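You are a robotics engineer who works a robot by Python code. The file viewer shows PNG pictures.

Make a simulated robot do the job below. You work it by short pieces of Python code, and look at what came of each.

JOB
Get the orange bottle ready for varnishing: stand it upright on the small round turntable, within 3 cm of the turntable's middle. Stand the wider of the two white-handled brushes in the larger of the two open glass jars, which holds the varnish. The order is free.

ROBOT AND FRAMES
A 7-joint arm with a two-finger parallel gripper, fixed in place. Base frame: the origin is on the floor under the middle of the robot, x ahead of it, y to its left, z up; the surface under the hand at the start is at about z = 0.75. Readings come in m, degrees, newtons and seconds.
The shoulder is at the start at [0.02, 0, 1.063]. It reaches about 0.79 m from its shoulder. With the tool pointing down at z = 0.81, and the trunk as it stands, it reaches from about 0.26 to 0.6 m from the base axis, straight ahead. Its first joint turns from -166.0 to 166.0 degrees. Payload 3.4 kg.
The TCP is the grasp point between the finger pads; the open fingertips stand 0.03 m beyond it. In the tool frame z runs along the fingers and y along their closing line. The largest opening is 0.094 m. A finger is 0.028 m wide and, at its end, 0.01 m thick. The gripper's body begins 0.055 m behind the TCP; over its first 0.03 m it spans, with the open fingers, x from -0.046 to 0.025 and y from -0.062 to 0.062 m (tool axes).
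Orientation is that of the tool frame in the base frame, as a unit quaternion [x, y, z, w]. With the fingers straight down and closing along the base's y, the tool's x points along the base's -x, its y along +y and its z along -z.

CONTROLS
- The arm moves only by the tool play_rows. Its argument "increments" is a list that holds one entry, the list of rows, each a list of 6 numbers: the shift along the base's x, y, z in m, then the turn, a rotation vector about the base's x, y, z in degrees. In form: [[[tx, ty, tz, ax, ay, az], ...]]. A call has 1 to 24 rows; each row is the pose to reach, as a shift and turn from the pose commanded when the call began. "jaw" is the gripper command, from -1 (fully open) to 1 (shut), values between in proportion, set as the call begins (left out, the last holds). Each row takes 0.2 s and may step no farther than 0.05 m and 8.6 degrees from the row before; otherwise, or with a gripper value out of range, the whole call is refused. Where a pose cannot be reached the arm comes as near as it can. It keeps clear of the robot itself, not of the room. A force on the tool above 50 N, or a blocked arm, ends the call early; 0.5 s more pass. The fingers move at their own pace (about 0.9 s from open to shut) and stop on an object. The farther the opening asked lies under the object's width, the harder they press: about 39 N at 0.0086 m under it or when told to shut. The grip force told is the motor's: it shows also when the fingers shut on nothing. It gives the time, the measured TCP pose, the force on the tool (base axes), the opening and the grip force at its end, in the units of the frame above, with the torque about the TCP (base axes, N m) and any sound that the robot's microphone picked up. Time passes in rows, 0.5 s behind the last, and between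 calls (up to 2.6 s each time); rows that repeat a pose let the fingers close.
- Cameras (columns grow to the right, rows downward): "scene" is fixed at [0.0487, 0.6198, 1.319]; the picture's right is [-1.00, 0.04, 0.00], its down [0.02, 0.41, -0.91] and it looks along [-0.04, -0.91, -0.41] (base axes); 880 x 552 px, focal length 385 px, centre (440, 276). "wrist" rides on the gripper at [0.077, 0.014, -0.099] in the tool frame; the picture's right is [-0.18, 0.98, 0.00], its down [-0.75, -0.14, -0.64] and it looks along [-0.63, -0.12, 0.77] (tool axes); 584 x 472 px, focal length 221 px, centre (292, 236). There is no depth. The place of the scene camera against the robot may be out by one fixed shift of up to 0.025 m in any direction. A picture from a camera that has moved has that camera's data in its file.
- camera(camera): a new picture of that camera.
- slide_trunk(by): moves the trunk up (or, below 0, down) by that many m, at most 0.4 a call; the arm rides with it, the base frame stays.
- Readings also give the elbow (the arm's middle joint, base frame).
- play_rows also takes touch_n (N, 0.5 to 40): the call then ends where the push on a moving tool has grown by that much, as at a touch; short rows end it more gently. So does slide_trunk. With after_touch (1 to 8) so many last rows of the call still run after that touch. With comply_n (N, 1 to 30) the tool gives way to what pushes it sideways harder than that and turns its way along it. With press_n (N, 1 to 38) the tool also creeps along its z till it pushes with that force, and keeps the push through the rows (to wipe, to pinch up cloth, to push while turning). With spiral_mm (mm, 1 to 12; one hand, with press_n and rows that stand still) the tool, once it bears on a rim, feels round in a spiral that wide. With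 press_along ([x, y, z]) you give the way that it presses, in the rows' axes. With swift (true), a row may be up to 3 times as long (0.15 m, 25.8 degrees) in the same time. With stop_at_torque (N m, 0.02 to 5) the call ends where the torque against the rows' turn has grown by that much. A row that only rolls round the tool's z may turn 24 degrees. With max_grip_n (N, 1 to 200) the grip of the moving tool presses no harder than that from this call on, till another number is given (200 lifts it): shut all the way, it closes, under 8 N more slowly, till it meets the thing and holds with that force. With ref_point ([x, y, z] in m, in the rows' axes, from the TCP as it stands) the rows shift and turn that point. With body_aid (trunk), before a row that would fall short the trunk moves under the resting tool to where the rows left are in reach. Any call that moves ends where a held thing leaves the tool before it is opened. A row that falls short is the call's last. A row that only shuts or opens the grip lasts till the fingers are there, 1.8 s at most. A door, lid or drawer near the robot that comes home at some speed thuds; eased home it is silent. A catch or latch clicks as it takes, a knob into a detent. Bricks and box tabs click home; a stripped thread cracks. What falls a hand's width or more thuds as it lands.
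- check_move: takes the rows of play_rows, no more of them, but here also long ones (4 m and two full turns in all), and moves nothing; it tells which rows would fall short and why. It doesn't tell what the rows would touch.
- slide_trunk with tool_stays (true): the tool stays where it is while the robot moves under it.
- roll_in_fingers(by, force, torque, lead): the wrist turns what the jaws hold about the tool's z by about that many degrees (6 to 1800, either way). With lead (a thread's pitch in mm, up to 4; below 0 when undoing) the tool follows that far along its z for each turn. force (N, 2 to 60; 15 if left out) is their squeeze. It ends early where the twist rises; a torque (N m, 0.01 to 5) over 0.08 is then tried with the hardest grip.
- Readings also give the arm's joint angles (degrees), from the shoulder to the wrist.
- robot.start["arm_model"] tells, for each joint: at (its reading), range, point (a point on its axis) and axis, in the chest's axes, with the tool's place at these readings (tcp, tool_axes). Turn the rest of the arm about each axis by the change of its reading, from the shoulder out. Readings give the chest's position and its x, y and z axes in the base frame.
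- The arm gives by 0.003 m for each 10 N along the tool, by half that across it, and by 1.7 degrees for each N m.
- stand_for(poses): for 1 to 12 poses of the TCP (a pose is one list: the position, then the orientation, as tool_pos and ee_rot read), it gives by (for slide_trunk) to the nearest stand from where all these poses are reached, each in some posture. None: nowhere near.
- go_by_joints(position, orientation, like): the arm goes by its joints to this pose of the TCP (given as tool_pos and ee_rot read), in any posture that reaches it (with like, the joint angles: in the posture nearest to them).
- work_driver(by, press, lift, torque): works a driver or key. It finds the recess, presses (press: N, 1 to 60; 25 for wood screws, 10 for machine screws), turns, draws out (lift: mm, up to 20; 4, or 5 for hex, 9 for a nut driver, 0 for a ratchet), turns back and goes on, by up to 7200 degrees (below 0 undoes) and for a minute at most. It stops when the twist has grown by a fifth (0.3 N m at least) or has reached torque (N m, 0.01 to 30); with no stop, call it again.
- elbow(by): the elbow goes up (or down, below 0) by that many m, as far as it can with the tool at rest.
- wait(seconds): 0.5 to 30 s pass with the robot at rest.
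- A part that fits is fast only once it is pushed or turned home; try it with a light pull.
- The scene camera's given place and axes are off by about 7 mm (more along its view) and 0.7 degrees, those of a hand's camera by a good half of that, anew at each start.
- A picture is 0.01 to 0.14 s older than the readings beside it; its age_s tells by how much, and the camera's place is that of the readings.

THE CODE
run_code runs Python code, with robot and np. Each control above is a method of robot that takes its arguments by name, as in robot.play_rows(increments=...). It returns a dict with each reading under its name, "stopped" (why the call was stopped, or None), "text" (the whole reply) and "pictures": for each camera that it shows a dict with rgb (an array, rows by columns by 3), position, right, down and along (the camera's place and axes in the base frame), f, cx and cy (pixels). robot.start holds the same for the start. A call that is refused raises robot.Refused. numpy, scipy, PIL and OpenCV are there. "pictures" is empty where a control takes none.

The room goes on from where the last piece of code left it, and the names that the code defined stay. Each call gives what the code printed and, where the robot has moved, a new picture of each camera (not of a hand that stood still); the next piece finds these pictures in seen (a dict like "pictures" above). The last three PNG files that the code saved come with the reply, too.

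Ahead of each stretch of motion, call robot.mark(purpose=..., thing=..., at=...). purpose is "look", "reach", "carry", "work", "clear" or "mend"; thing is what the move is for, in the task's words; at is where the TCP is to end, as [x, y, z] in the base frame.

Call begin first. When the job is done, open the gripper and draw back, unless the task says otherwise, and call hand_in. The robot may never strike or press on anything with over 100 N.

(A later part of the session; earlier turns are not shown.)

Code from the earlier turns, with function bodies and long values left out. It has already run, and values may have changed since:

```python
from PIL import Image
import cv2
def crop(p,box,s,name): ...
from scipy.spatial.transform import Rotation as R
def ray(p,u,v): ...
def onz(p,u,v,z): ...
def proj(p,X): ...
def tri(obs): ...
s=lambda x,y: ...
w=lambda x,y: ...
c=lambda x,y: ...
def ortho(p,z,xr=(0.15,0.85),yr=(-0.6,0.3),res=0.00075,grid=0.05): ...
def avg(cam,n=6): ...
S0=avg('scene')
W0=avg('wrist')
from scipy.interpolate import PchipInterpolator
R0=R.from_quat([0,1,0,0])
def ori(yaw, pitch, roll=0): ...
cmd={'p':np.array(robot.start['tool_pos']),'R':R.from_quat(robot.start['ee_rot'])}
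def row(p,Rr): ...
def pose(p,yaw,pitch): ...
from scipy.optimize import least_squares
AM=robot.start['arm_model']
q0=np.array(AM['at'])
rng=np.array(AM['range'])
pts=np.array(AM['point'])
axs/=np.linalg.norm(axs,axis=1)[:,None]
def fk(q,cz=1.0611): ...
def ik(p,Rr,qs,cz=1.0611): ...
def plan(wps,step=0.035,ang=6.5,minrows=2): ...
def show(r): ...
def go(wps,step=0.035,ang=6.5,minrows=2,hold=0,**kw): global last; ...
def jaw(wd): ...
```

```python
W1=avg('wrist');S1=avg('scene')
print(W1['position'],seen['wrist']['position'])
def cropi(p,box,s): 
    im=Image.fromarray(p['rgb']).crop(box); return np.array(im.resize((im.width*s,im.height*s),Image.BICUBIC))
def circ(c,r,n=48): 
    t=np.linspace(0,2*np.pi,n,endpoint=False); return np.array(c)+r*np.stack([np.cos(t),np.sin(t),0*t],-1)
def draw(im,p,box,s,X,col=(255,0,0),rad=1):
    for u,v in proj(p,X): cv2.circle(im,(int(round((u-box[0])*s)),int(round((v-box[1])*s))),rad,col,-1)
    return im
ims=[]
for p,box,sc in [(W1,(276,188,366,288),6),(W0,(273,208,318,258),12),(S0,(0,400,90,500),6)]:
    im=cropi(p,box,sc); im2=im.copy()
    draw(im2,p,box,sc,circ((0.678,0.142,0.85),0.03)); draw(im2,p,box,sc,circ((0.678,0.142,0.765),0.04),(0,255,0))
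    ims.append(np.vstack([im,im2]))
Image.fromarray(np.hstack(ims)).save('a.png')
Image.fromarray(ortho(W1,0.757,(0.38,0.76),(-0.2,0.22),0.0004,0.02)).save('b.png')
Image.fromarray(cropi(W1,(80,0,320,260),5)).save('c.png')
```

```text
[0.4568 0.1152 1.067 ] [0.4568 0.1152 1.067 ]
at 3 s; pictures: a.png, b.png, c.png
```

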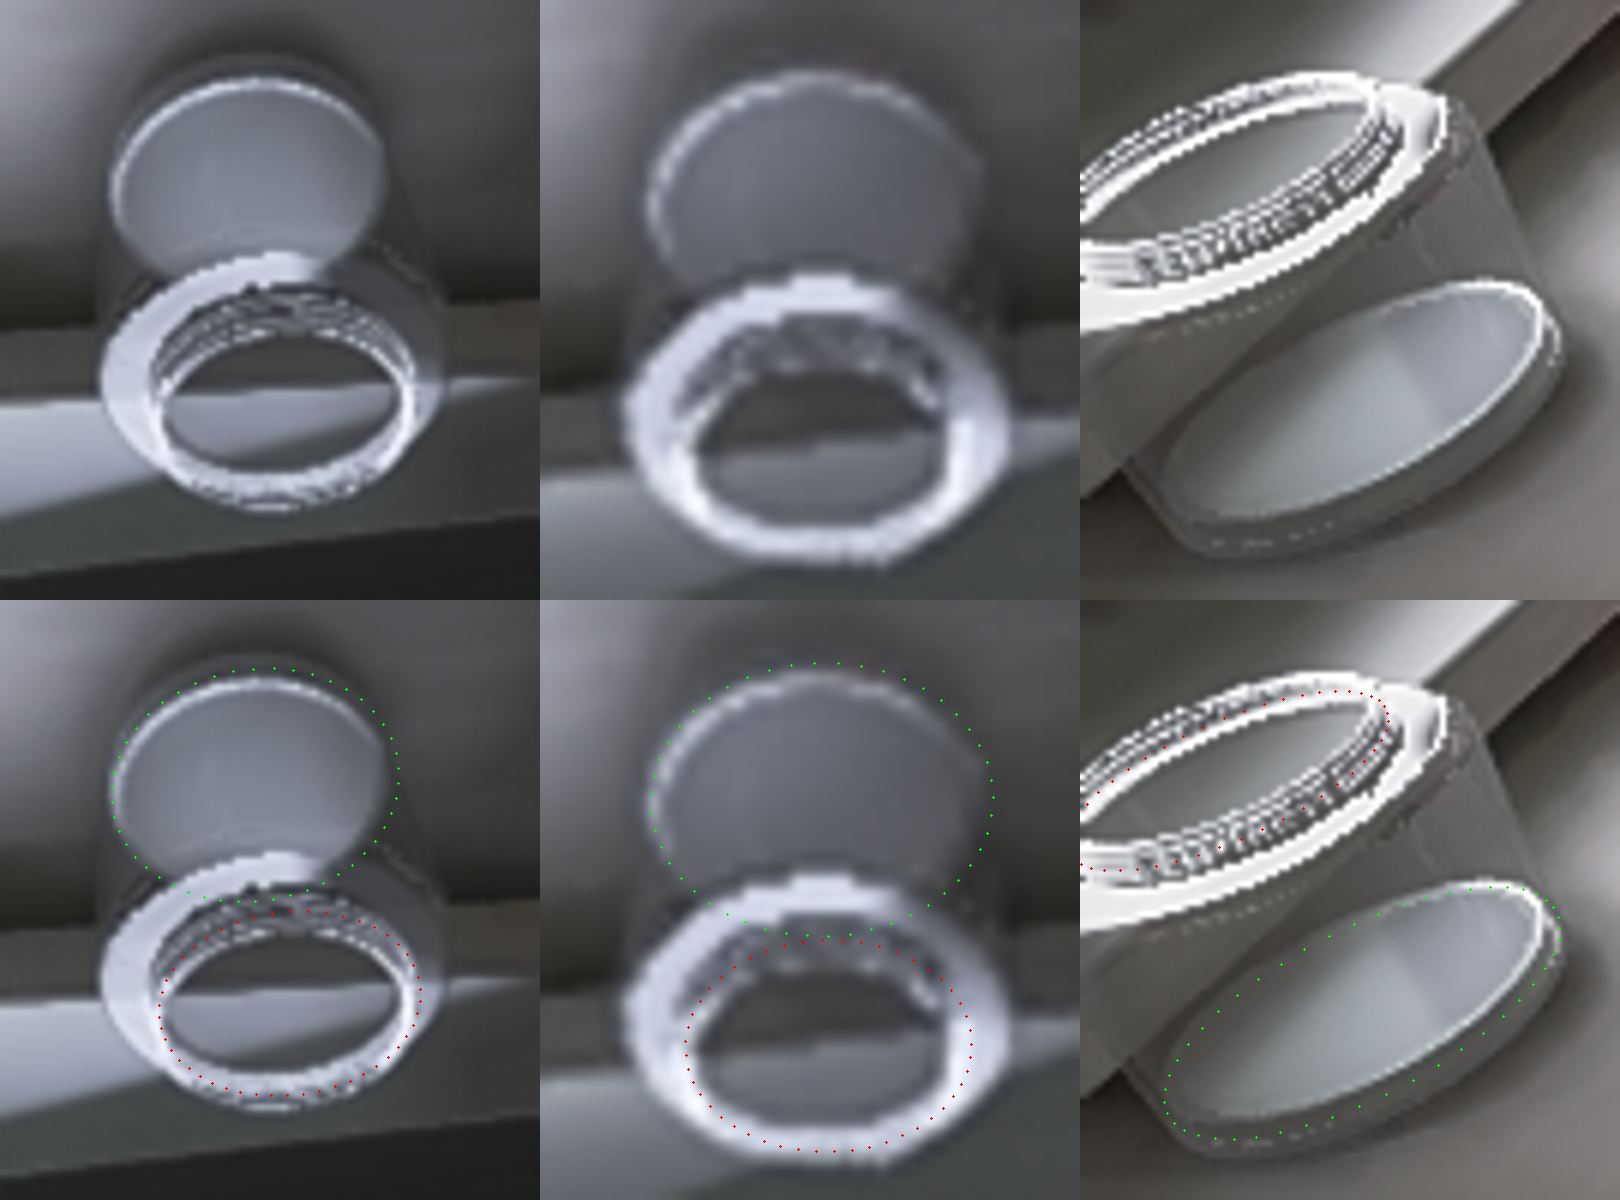

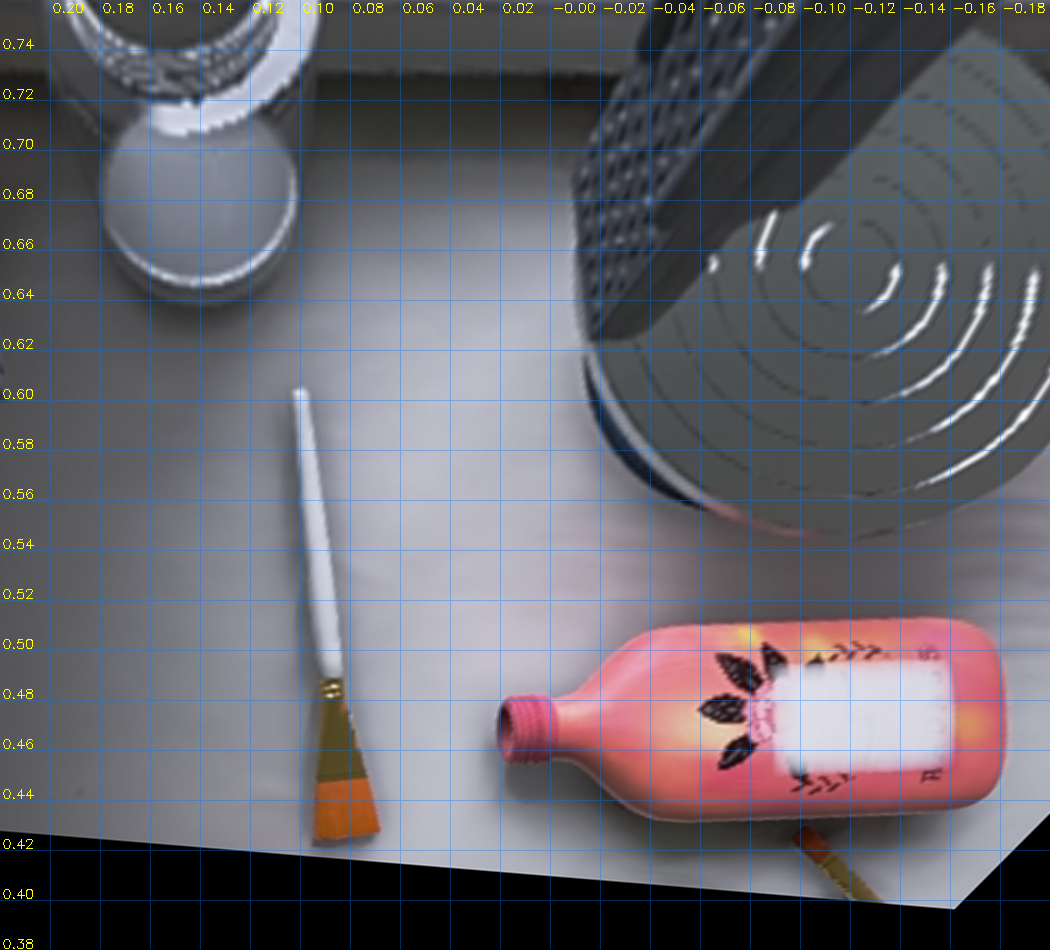

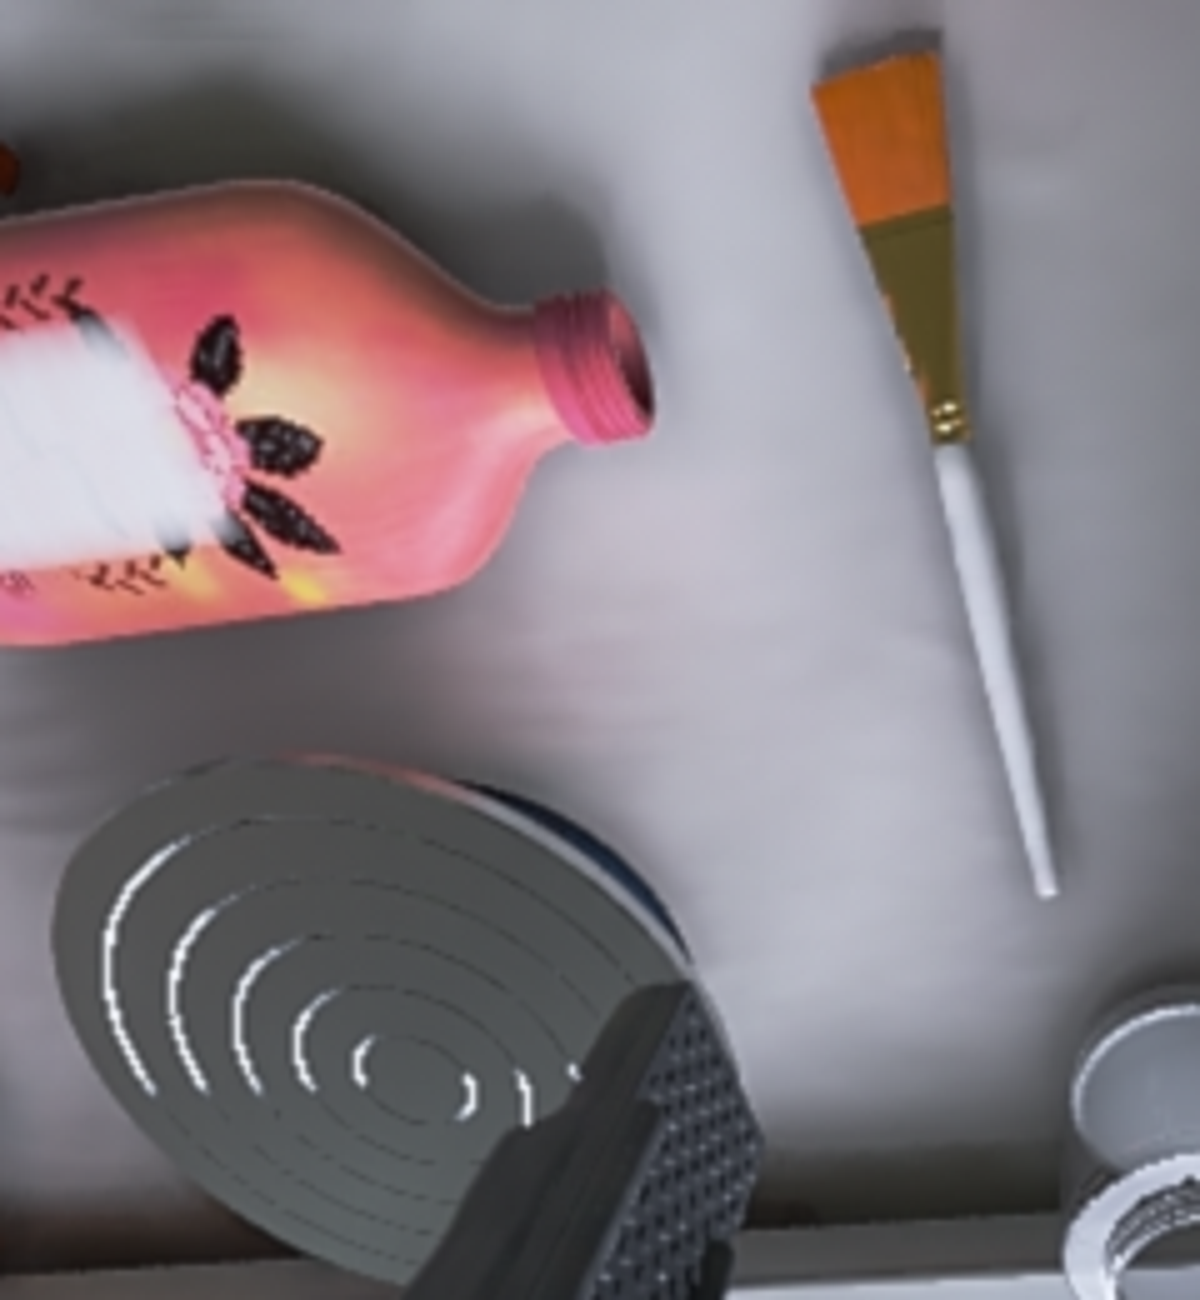

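```python
r=go([((0.562,0.098,0.87),ori(6,0)),((0.568,0.0963,0.80),ori(6,0))],step=0.03,jaw=jaw(0.036))
W2=avg('wrist',3);S2=avg('scene',3)
Image.fromarray(cropi(W2,(150,0,450,320),3)).save('a.png')
Image.fromarray(cropi(S2,(0,280,260,510),4)).save('b.png')
```

```text
{'stopped': None, 'time': 4.5, 'tool_pos': [0.5653, 0.0965, 0.8016], 'ee_rot': [-0.052, 0.999, 0.0, 0.0], 'force': [0.7, -0.6, 0.2], 'wrist_torque': [0.02, -0.01, -0.01], 'width': 0.0352, 'grasp_force': 0.0, 'joint angles': [-10.1, 73.5, -0.8, 49.9, -1.2, 56.4, 5.1], 'chest position': [0.0026, 0.0005, 1.0619]}
err [-0.0027  0.0002  0.0016] [ 0.      0.     -0.0407]
at 5 s; pictures: scene, wrist, a.png, b.png
```

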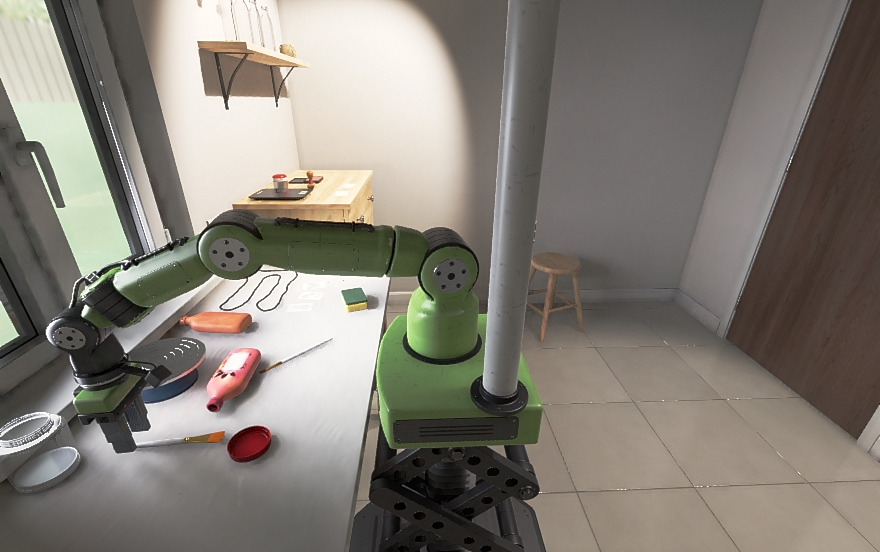

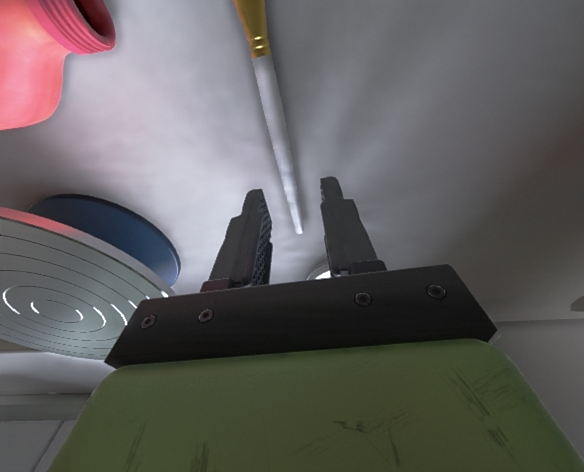

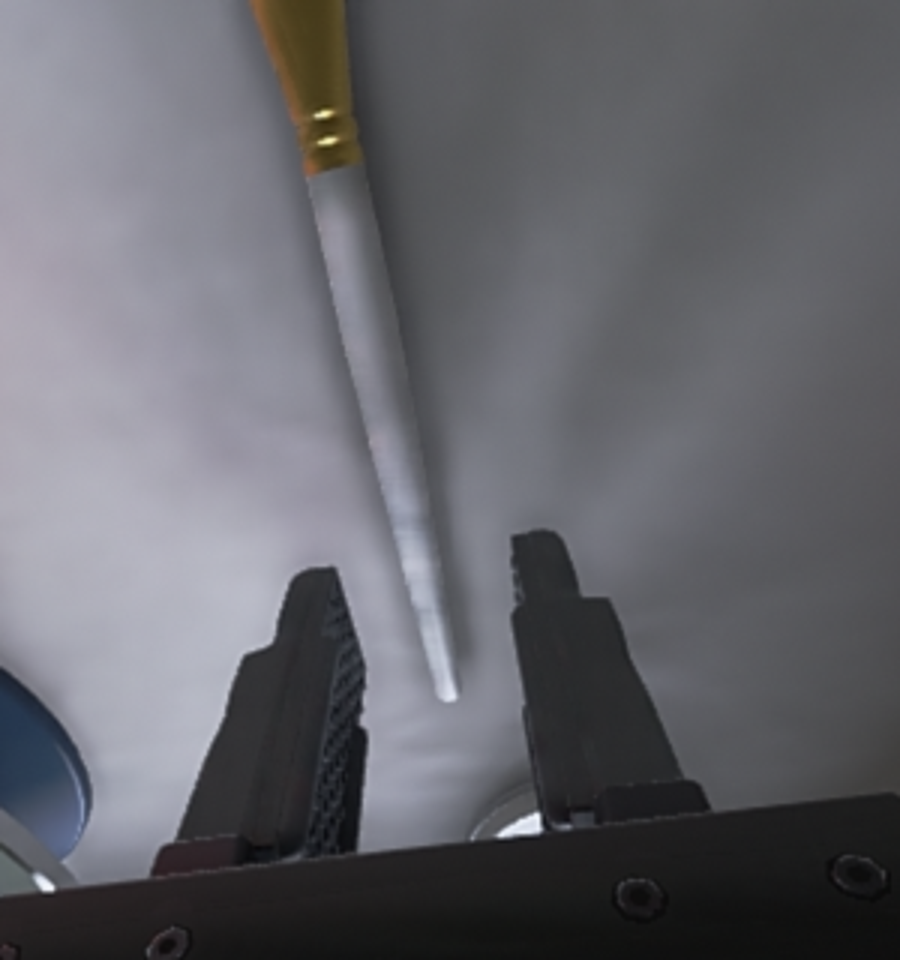

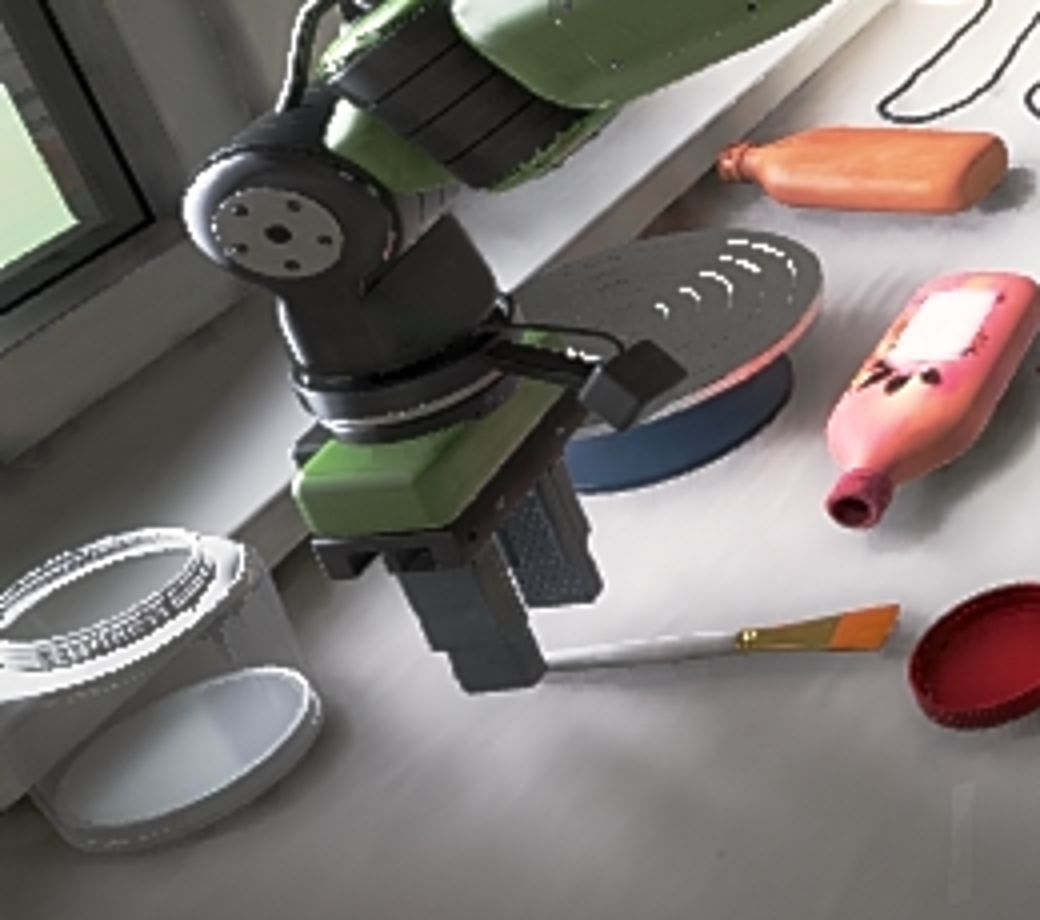

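```python
w1=lambda x,y:(W1,80+x/5,y/5)
w2=lambda x,y:(W2,150+x/3,y/3)
print(W2['position'])
print('end',tri([w1(1046,893),w2(448,697)]),tri([w1(1046,893),w2(448,697),s(453,833),w(1104,656)]))
print('ferr',tri([w1(952,443),w2(336,168)]),tri([w1(952,443),w2(336,168),s(736,799)]))
print(onz(*w2(448,697),0.755),onz(*w2(336,168),0.759),onz(*w2(392,430),0.755))
tp=np.array(last['tool_pos']);Rt=R.from_quat(last['ee_rot'])
print((proj(W2,tp+Rt.apply([[0.014,0.0176,0.03],[0.014,-0.0176,0.03],[-0.014,-0.0176,0.03]]))-[150,0])*3)
```

```text
[0.4873 0.104  0.8989]
end (array([0.6046, 0.0998, 0.7541]), [0.0005, 0.0005]) (array([0.6038, 0.1   , 0.7576]), [0.0009, 0.0017, 0.0016, 0.0008])
ferr (array([0.4881, 0.0887, 0.7626]), [0.0005, 0.0005]) (array([0.4883, 0.0887, 0.7608]), [0.0006, 0.0005, 0.0003])
[0.6037 0.1003 0.755 ] [0.488  0.0889 0.759 ] [0.5311 0.0929 0.755 ]
[[493.3197 540.1826]
 [328.6435 568.4243]
 [361.077  672.1661]]
at 5 s; pictures: none, as the robot has not moved
```

```python
r=go([((0.569,0.0945,0.7805),ori(6,0))],step=0.005,touch_n=3)
```

```text
{'stopped': None, 'time': 6.1, 'tool_pos': [0.569, 0.0926, 0.7819], 'ee_rot': [-0.052, 0.999, 0.0, 0.001], 'force': [-0.3, -0.7, 0.9], 'wrist_torque': [0.02, 0.02, -0.01], 'width': 0.0352, 'grasp_force': 0.0, 'joint angles': [-9.7, 76.7, -0.9, 47.1, -1.4, 55.9, 4.7], 'chest position': [0.0025, 0.0004, 1.0619]}
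err [ 0.     -0.0019  0.0014] [ 0.006  -0.1144 -0.0407]
at 6 s; pictures: scene, wrist
```

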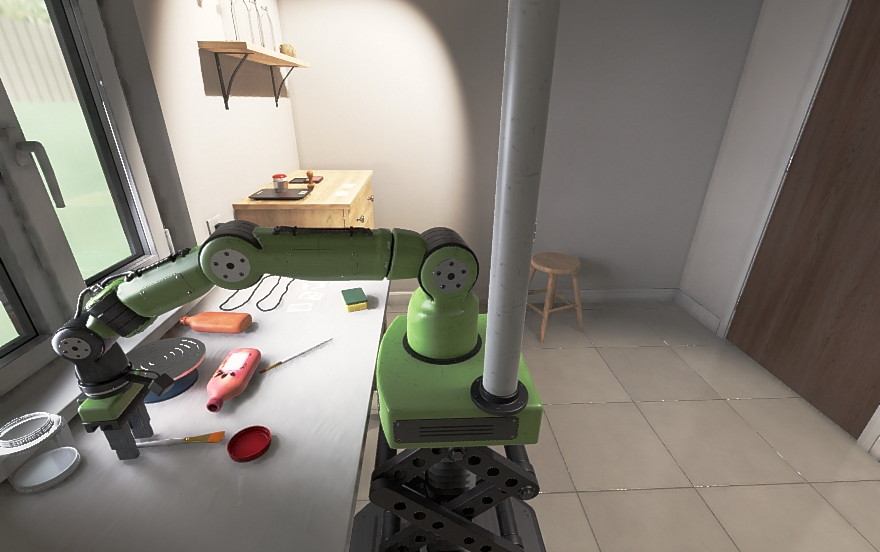

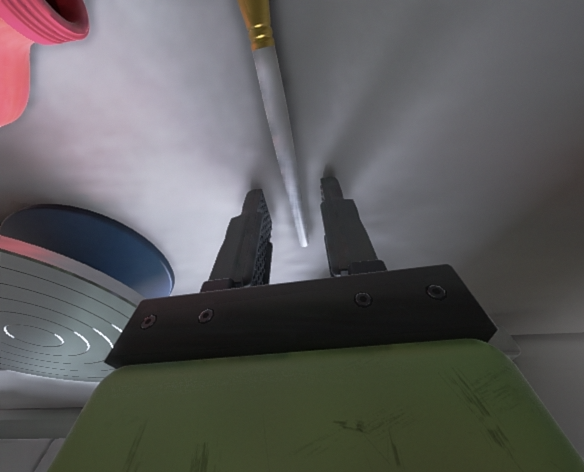

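```python
r=go([((0.569,0.0945,0.7795),ori(6,0))],step=0.005,hold=3,jaw=1,max_grip_n=20)
W3=avg('wrist',3);S3=avg('scene',3)
Image.fromarray(cropi(W3,(150,0,450,320),3)).save('a.png')
```

```text
{'stopped': None, 'time': 9.1, 'tool_pos': [0.5686, 0.0929, 0.7817], 'ee_rot': [-0.052, 0.999, 0.0, 0.001], 'force': [-0.3, 0.2, 0.8], 'wrist_torque': [-0.01, 0.07, -0.02], 'width': 0.0076, 'grasp_force': 28.2, 'joint angles': [-9.7, 76.7, -0.9, 47.2, -1.3, 55.9, 4.7], 'chest position': [0.0025, 0.0004, 1.0619]}
  > mean force: [-0.18, -0.04, 0.64]
err [-0.0004 -0.0016  0.0022] [ 0.006  -0.1144 -0.0407]
at 9 s; pictures: scene, wrist, a.png
```

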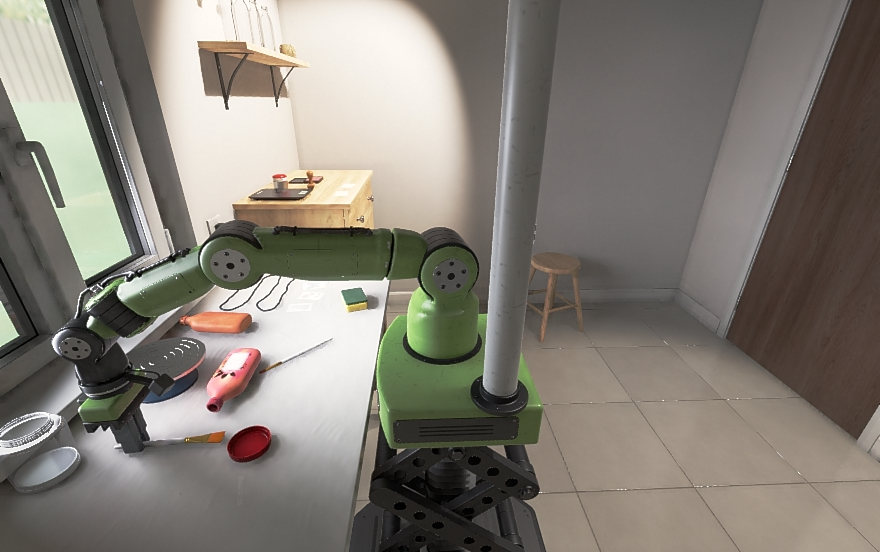

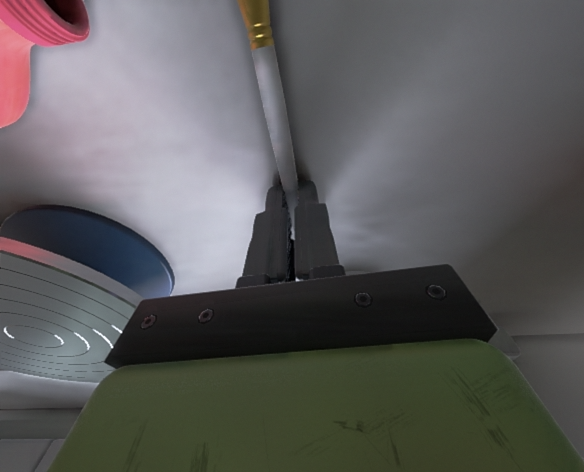

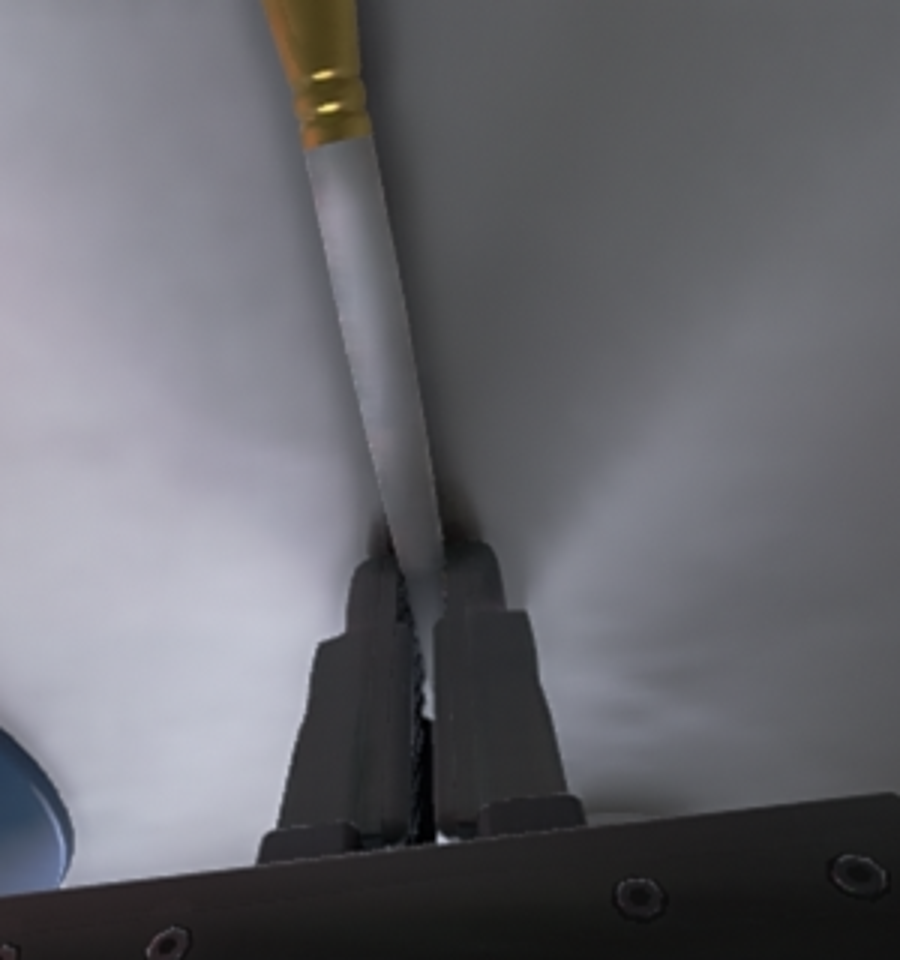

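```python
tipT=np.array([0.144,0,0.025])
Rj=ori(12,72)
J=np.array([0.677,0.138])
pj=np.array([0.672,0.137,0.885])-Rj.apply(tipT)
pend=np.array([0.666,0.136,0.762])-Rj.apply(tipT)
print(pj,pend)
robot.mark(purpose='carry',thing='wider white-handled brush',at=pend.tolist())
r=go([((0.569,0.098,0.85),ori(6.5,3)),((0.59,0.118,1.005),ori(11,33)),(pj,Rj)],step=0.035,ang=6)
W4=avg('wrist',3);S4=avg('scene',3)
Image.fromarray(cropi(W4,(150,0,450,320),3)).save('a.png')
Image.fromarray(cropi(S4,(0,220,260,510),4)).save('b.png')
```

```text
[0.6923 0.1413 1.0297] [0.6863 0.1403 0.9067]
{'stopped': None, 'time': 12.6, 'tool_pos': [0.6918, 0.1436, 1.0299], 'ee_rot': [-0.084, 0.806, 0.06, 0.583], 'force': [0.2, -0.3, -0.8], 'wrist_torque': [0.01, 0.04, 0.01], 'width': 0.0076, 'grasp_force': 28.0, 'joint angles': [-13.1, 51.1, -2.1, 79.7, -0.6, -22.8, 1.2], 'chest position': [0.0024, 0.0006, 1.0619]}
err [-0.0005  0.0023  0.0002] [-0.12    0.2291 -0.1513]
at 13 s; pictures: scene, wrist, a.png, b.png
```

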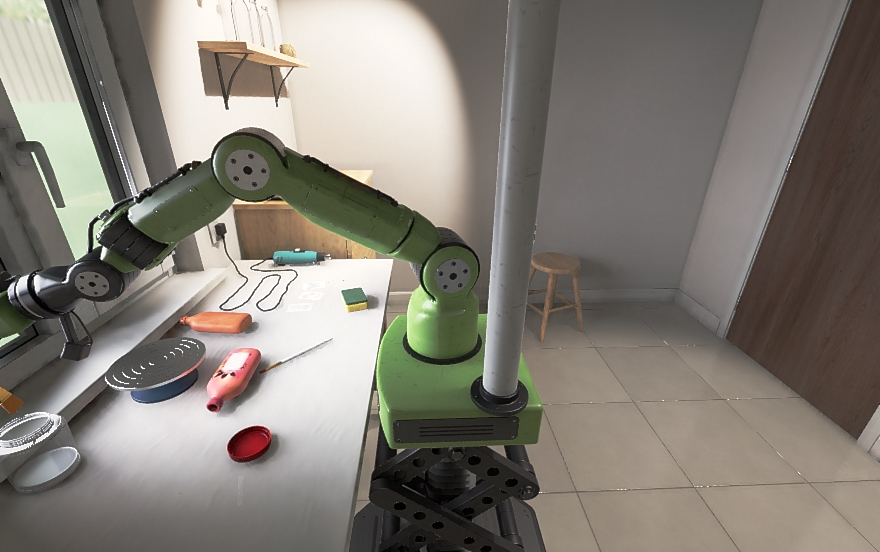

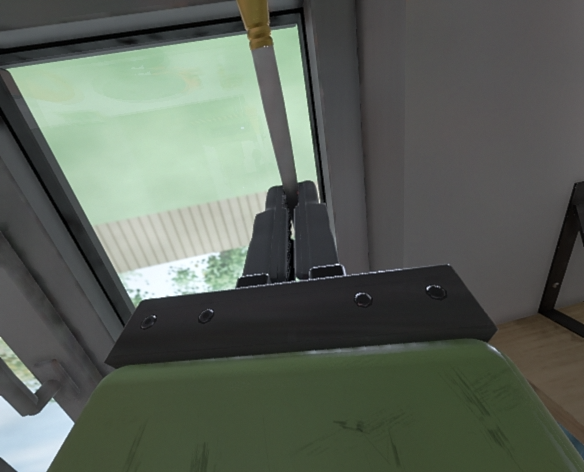

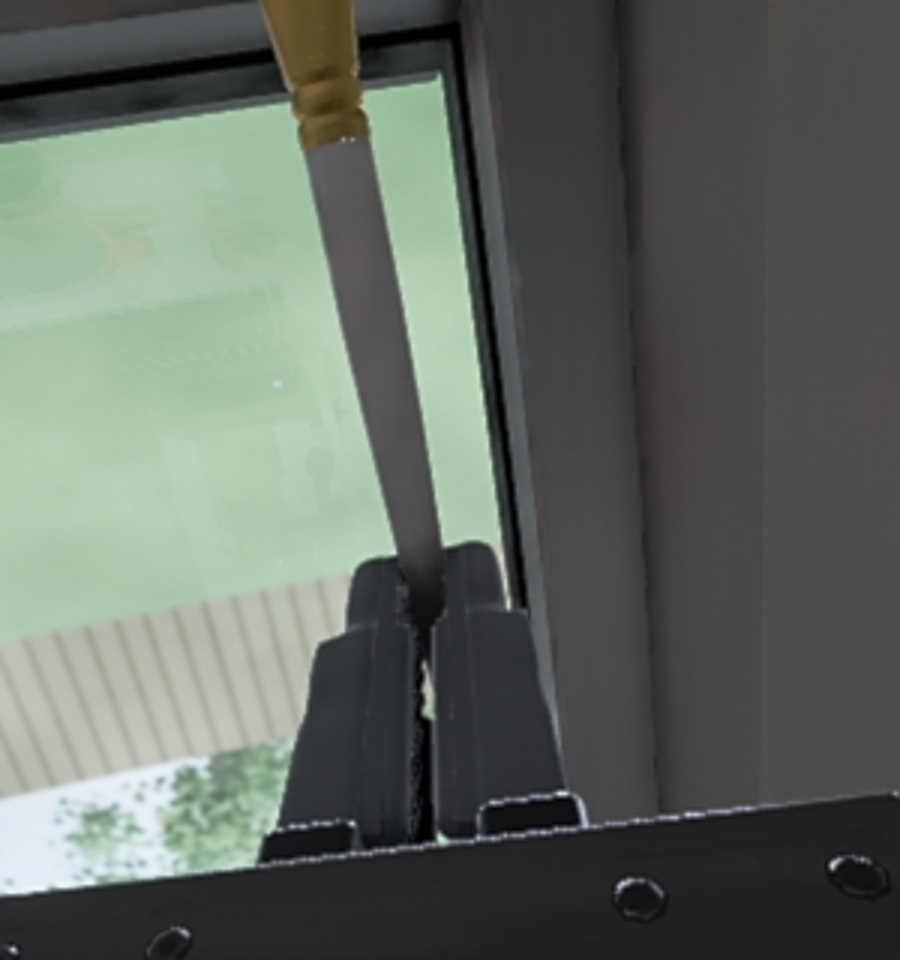

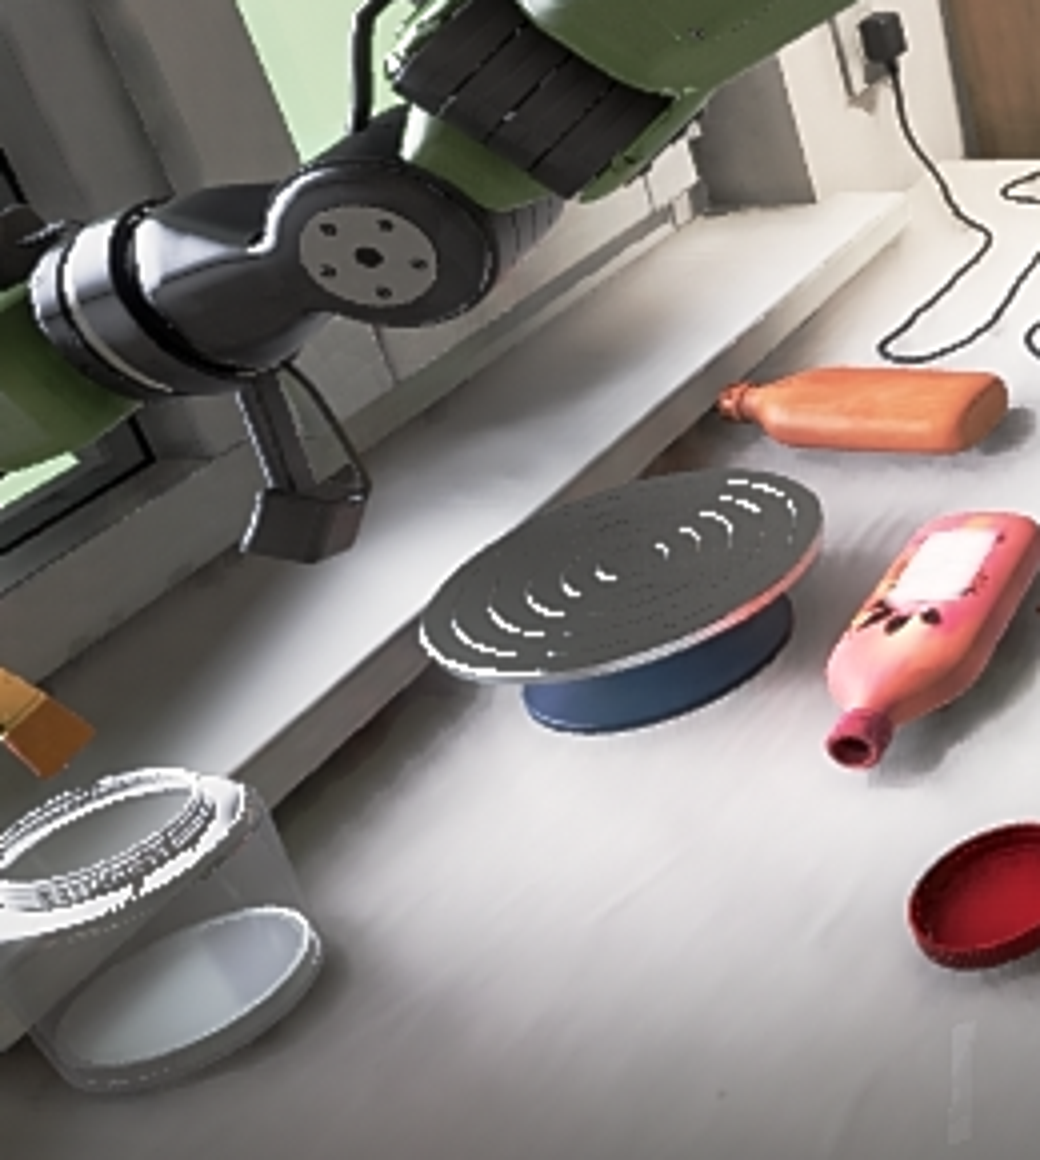

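```python
tp=np.array(last['tool_pos']);Rt=R.from_quat(last['ee_rot'])
tip=tp+Rt.apply(tipT);print(tip,(proj(S4,tip)-[0,220])*4, onz(S4,68/4,220+757/4,tip[2]))
print('mouth',onz(S4,95/4,220+832/4,0.855))
if np.linalg.norm(onz(S4,68/4,220+757/4,tip[2])-tip)<0.01:
    r=go([(pend+[0.001,0,0.022],Rj)],step=0.018)
    W5=avg('wrist',3);S5=avg('scene',3)
    Image.fromarray(cropi(W5,(100,0,450,320),3)).save('a.png')
    Image.fromarray(cropi(S5,(0,280,260,510),4)).save('b.png')
```

```text
[0.6709 0.139  0.8853] [[ 86.6441 762.6631]] [0.6809 0.1356 0.8853]
mouth [0.6764 0.144  0.855 ]
at 13 s; pictures: none, as the robot has not moved
```

```python
def fingers(tp,Rt,wd):
    return tp+Rt.apply([[sx*0.014,sy*(wd/2+t),0.03] for sx in(-1,1) for sy in(-1,1) for t in (0,0.01)])
ims=[]
for p,tp,wd,box in [(S1,np.array([0.5343,0.1074,0.968]),0.094,(60,320,160,400)),(S2,np.array([0.5653,0.0965,0.8016]),0.0352,(90,390,190,470)),(S3,np.array([0.5686,0.0929,0.7817]),0.0076,(90,390,190,470))]:
    ims.append(draw(cropi(p,box,7),p,box,7,fingers(tp,ori(6,0),wd),rad=2))
box=(80,220,200,300)
im=draw(cropi(S0,box,7),S0,box,7,fingers(np.array(robot.start['tool_pos']),ori(0,0),0.094),rad=2)
Image.fromarray(np.vstack([np.hstack(ims[:2]),np.hstack([ims[2],im[:,70:770]])])).save('a.png')
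```

```text
at 13 s; pictures: a.png
```

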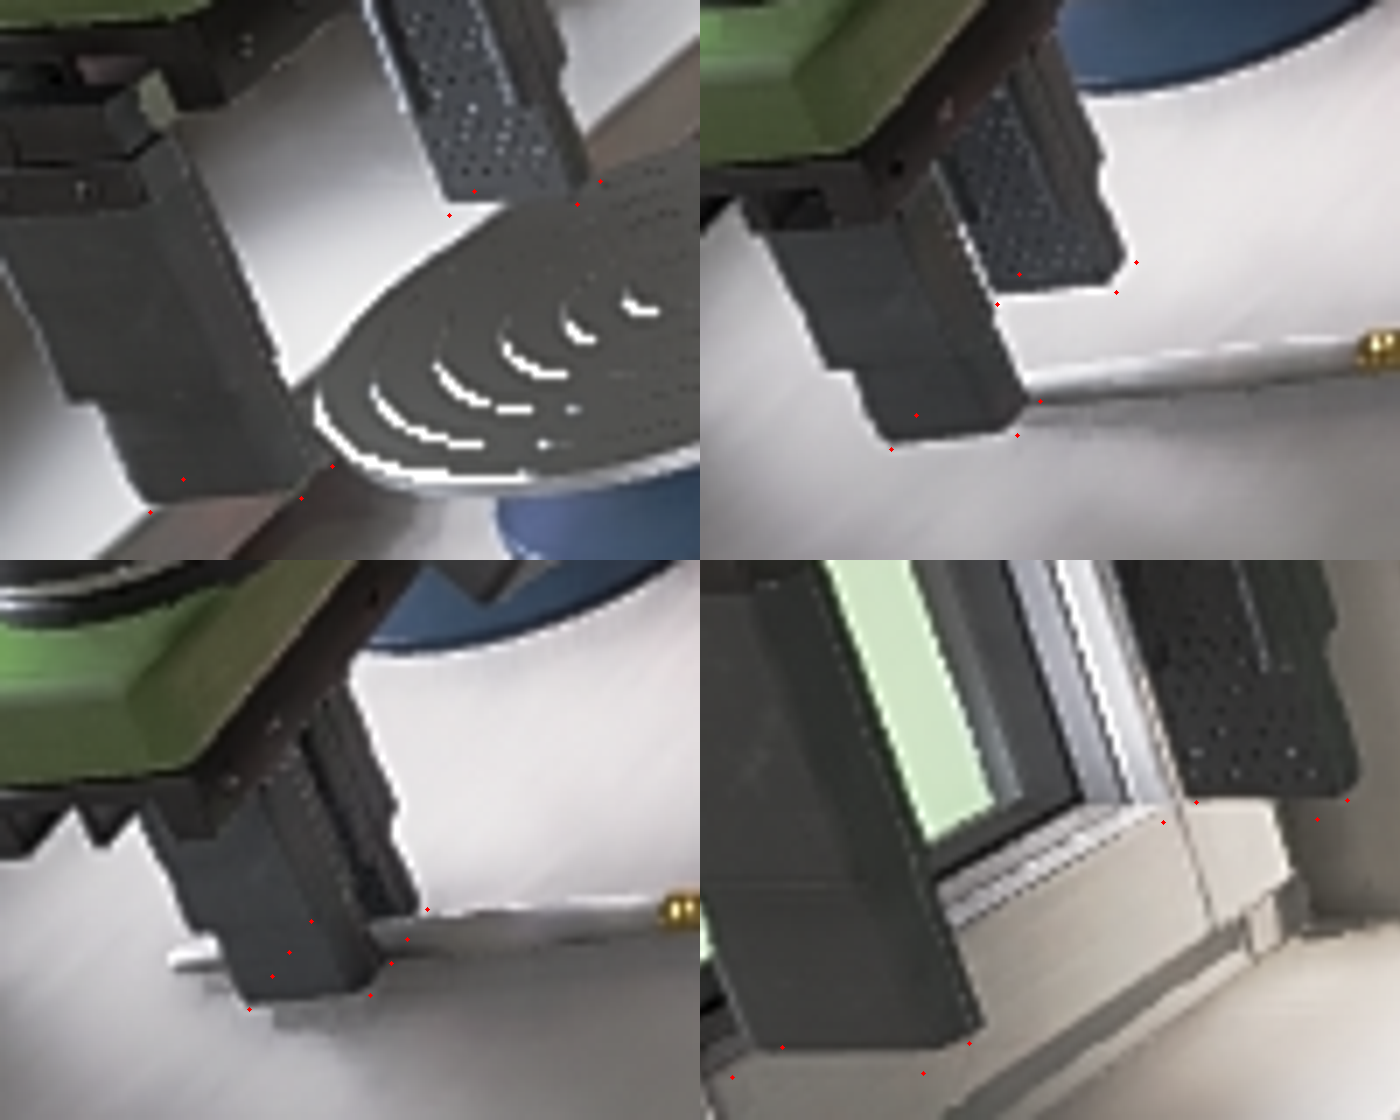

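```python
tipT=np.array([0.144,0,0.029])
pend=np.array([0.666,0.137,0.762])-Rj.apply(tipT);print(pend)
r=go([(pend+[0.001,0,0.02],Rj)],step=0.018)
W5=avg('wrist',3);S5=avg('scene',3)
Image.fromarray(cropi(W5,(100,0,450,320),3)).save('a.png')
Image.fromarray(cropi(S5,(0,280,260,510),4)).save('b.png')
```

```text
[0.6825 0.1405 0.9079]
{'stopped': None, 'time': 14.2, 'tool_pos': [0.6828, 0.1387, 0.9294], 'ee_rot': [-0.083, 0.806, 0.059, 0.583], 'force': [0.5, 0.6, 0.5], 'wrist_torque': [0.02, 0.0, 0.01], 'width': 0.0076, 'grasp_force': 28.5, 'joint angles': [-12.6, 62.2, -1.8, 81.5, -0.8, -35.7, 1.0], 'chest position': [0.0025, 0.0005, 1.0619]}
err [-0.0007 -0.0018  0.0015] [-0.1453  0.2265 -0.3105]
at 14 s; pictures: scene, wrist, a.png, b.png
```

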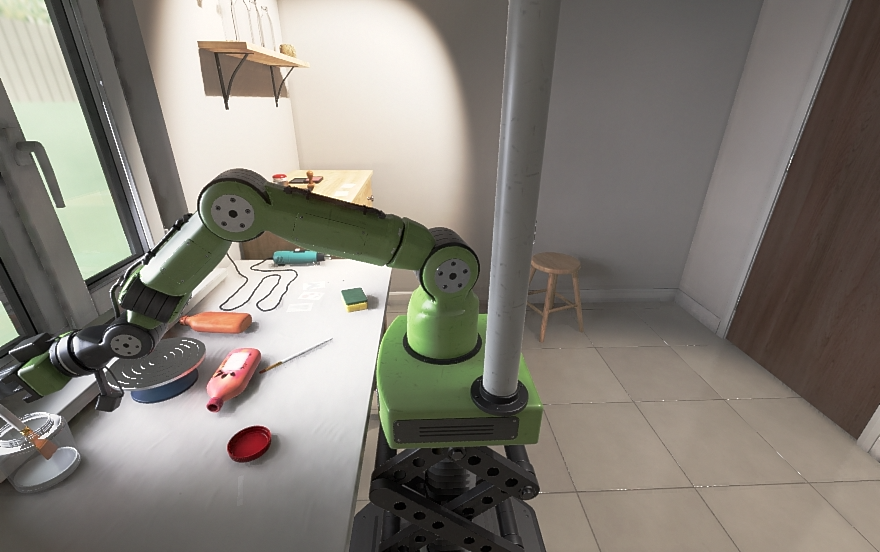

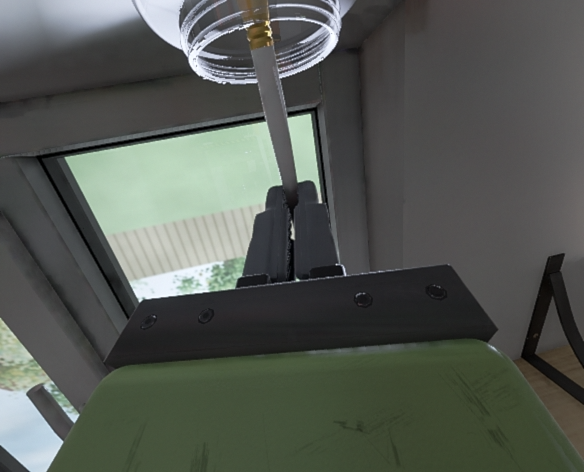

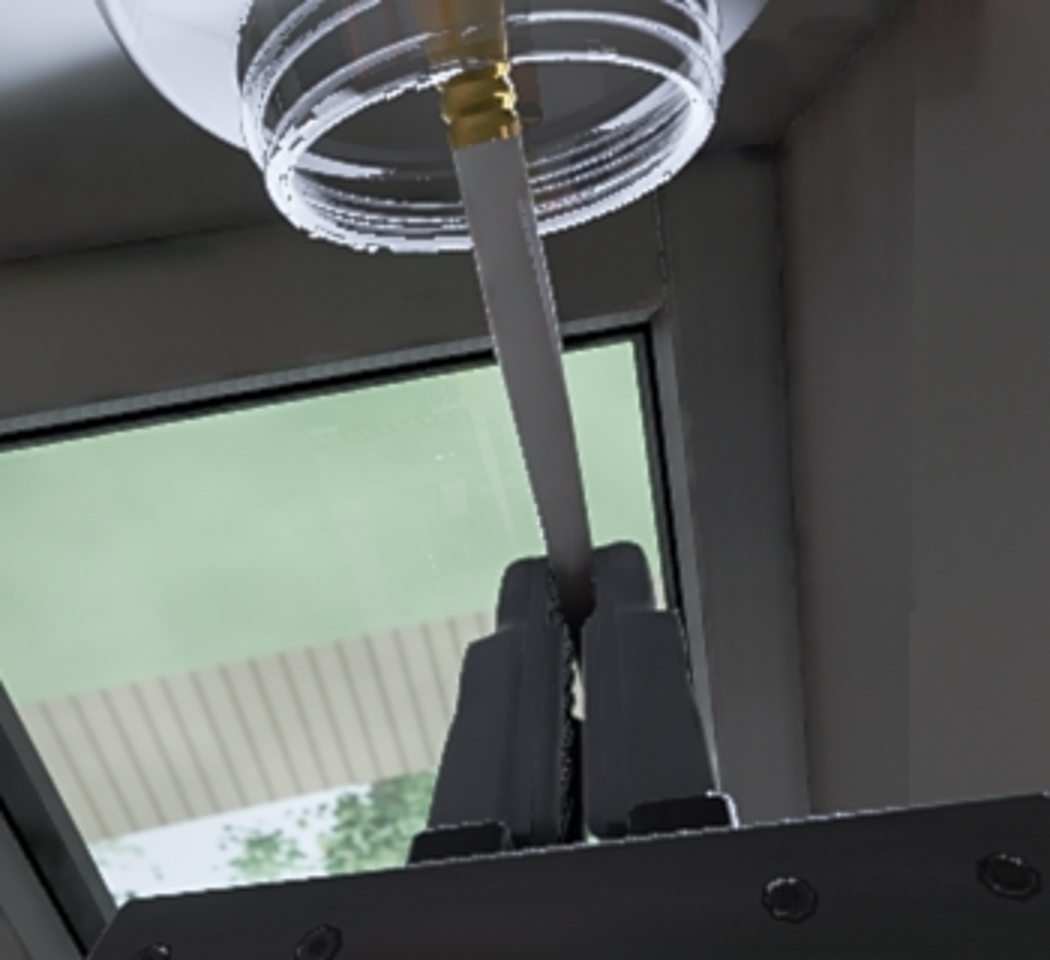

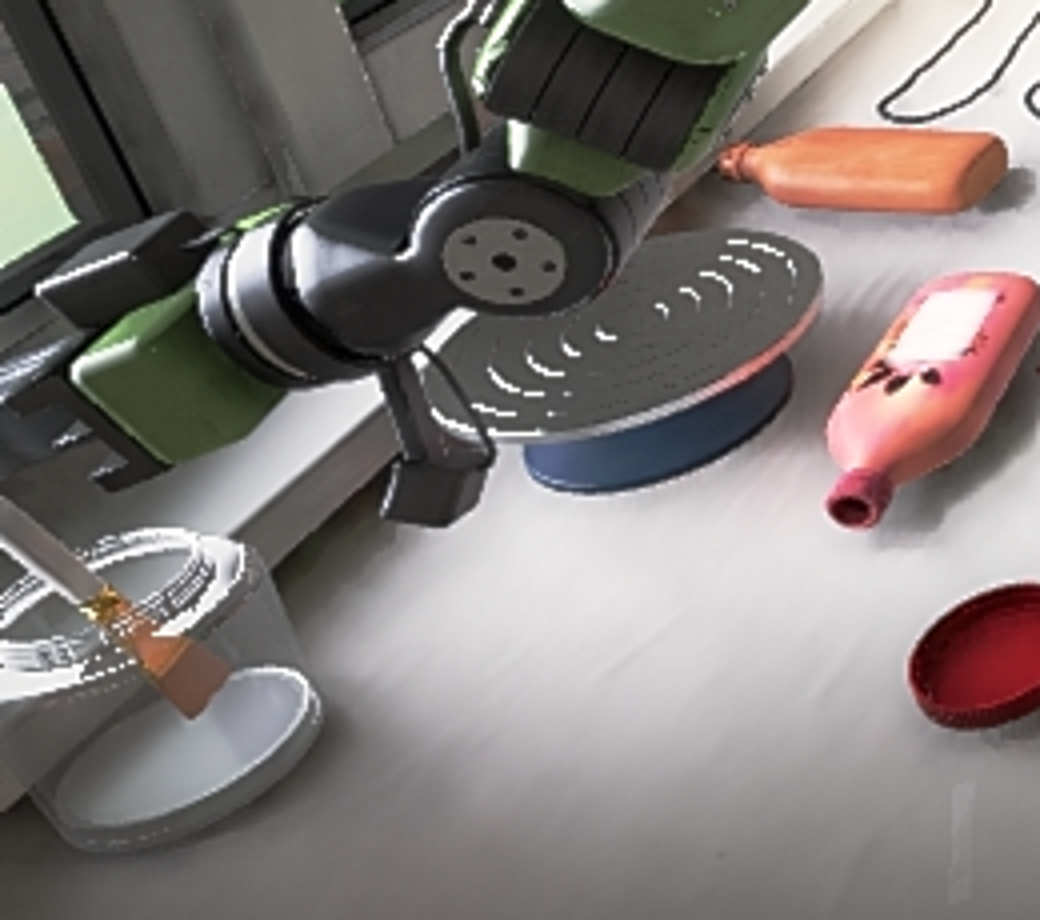

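```python
r=go([(pend+[0.0,0.001,-0.007],Rj)],step=0.003,touch_n=2)
W6=avg('wrist',3);S6=avg('scene',3)
Image.fromarray(cropi(W6,(100,0,450,320),3)).save('a.png')
Image.fromarray(cropi(S6,(0,340,170,510),6)).save('b.png')
```

```text
{'stopped': None, 'time': 16.7, 'tool_pos': [0.6827, 0.1392, 0.9018], 'ee_rot': [-0.083, 0.806, 0.059, 0.583], 'force': [-0.2, -0.2, 0.3], 'wrist_torque': [-0.04, -0.02, -0.01], 'width': 0.0076, 'grasp_force': 28.3, 'joint angles': [-12.8, 66.0, -1.5, 80.3, -0.1, -38.1, 1.3], 'chest position': [0.0025, 0.0005, 1.0619]}
err [ 0.0002 -0.0023  0.0009] [-0.1453  0.2265 -0.3105]
at 17 s; pictures: scene, wrist, a.png, b.png
```

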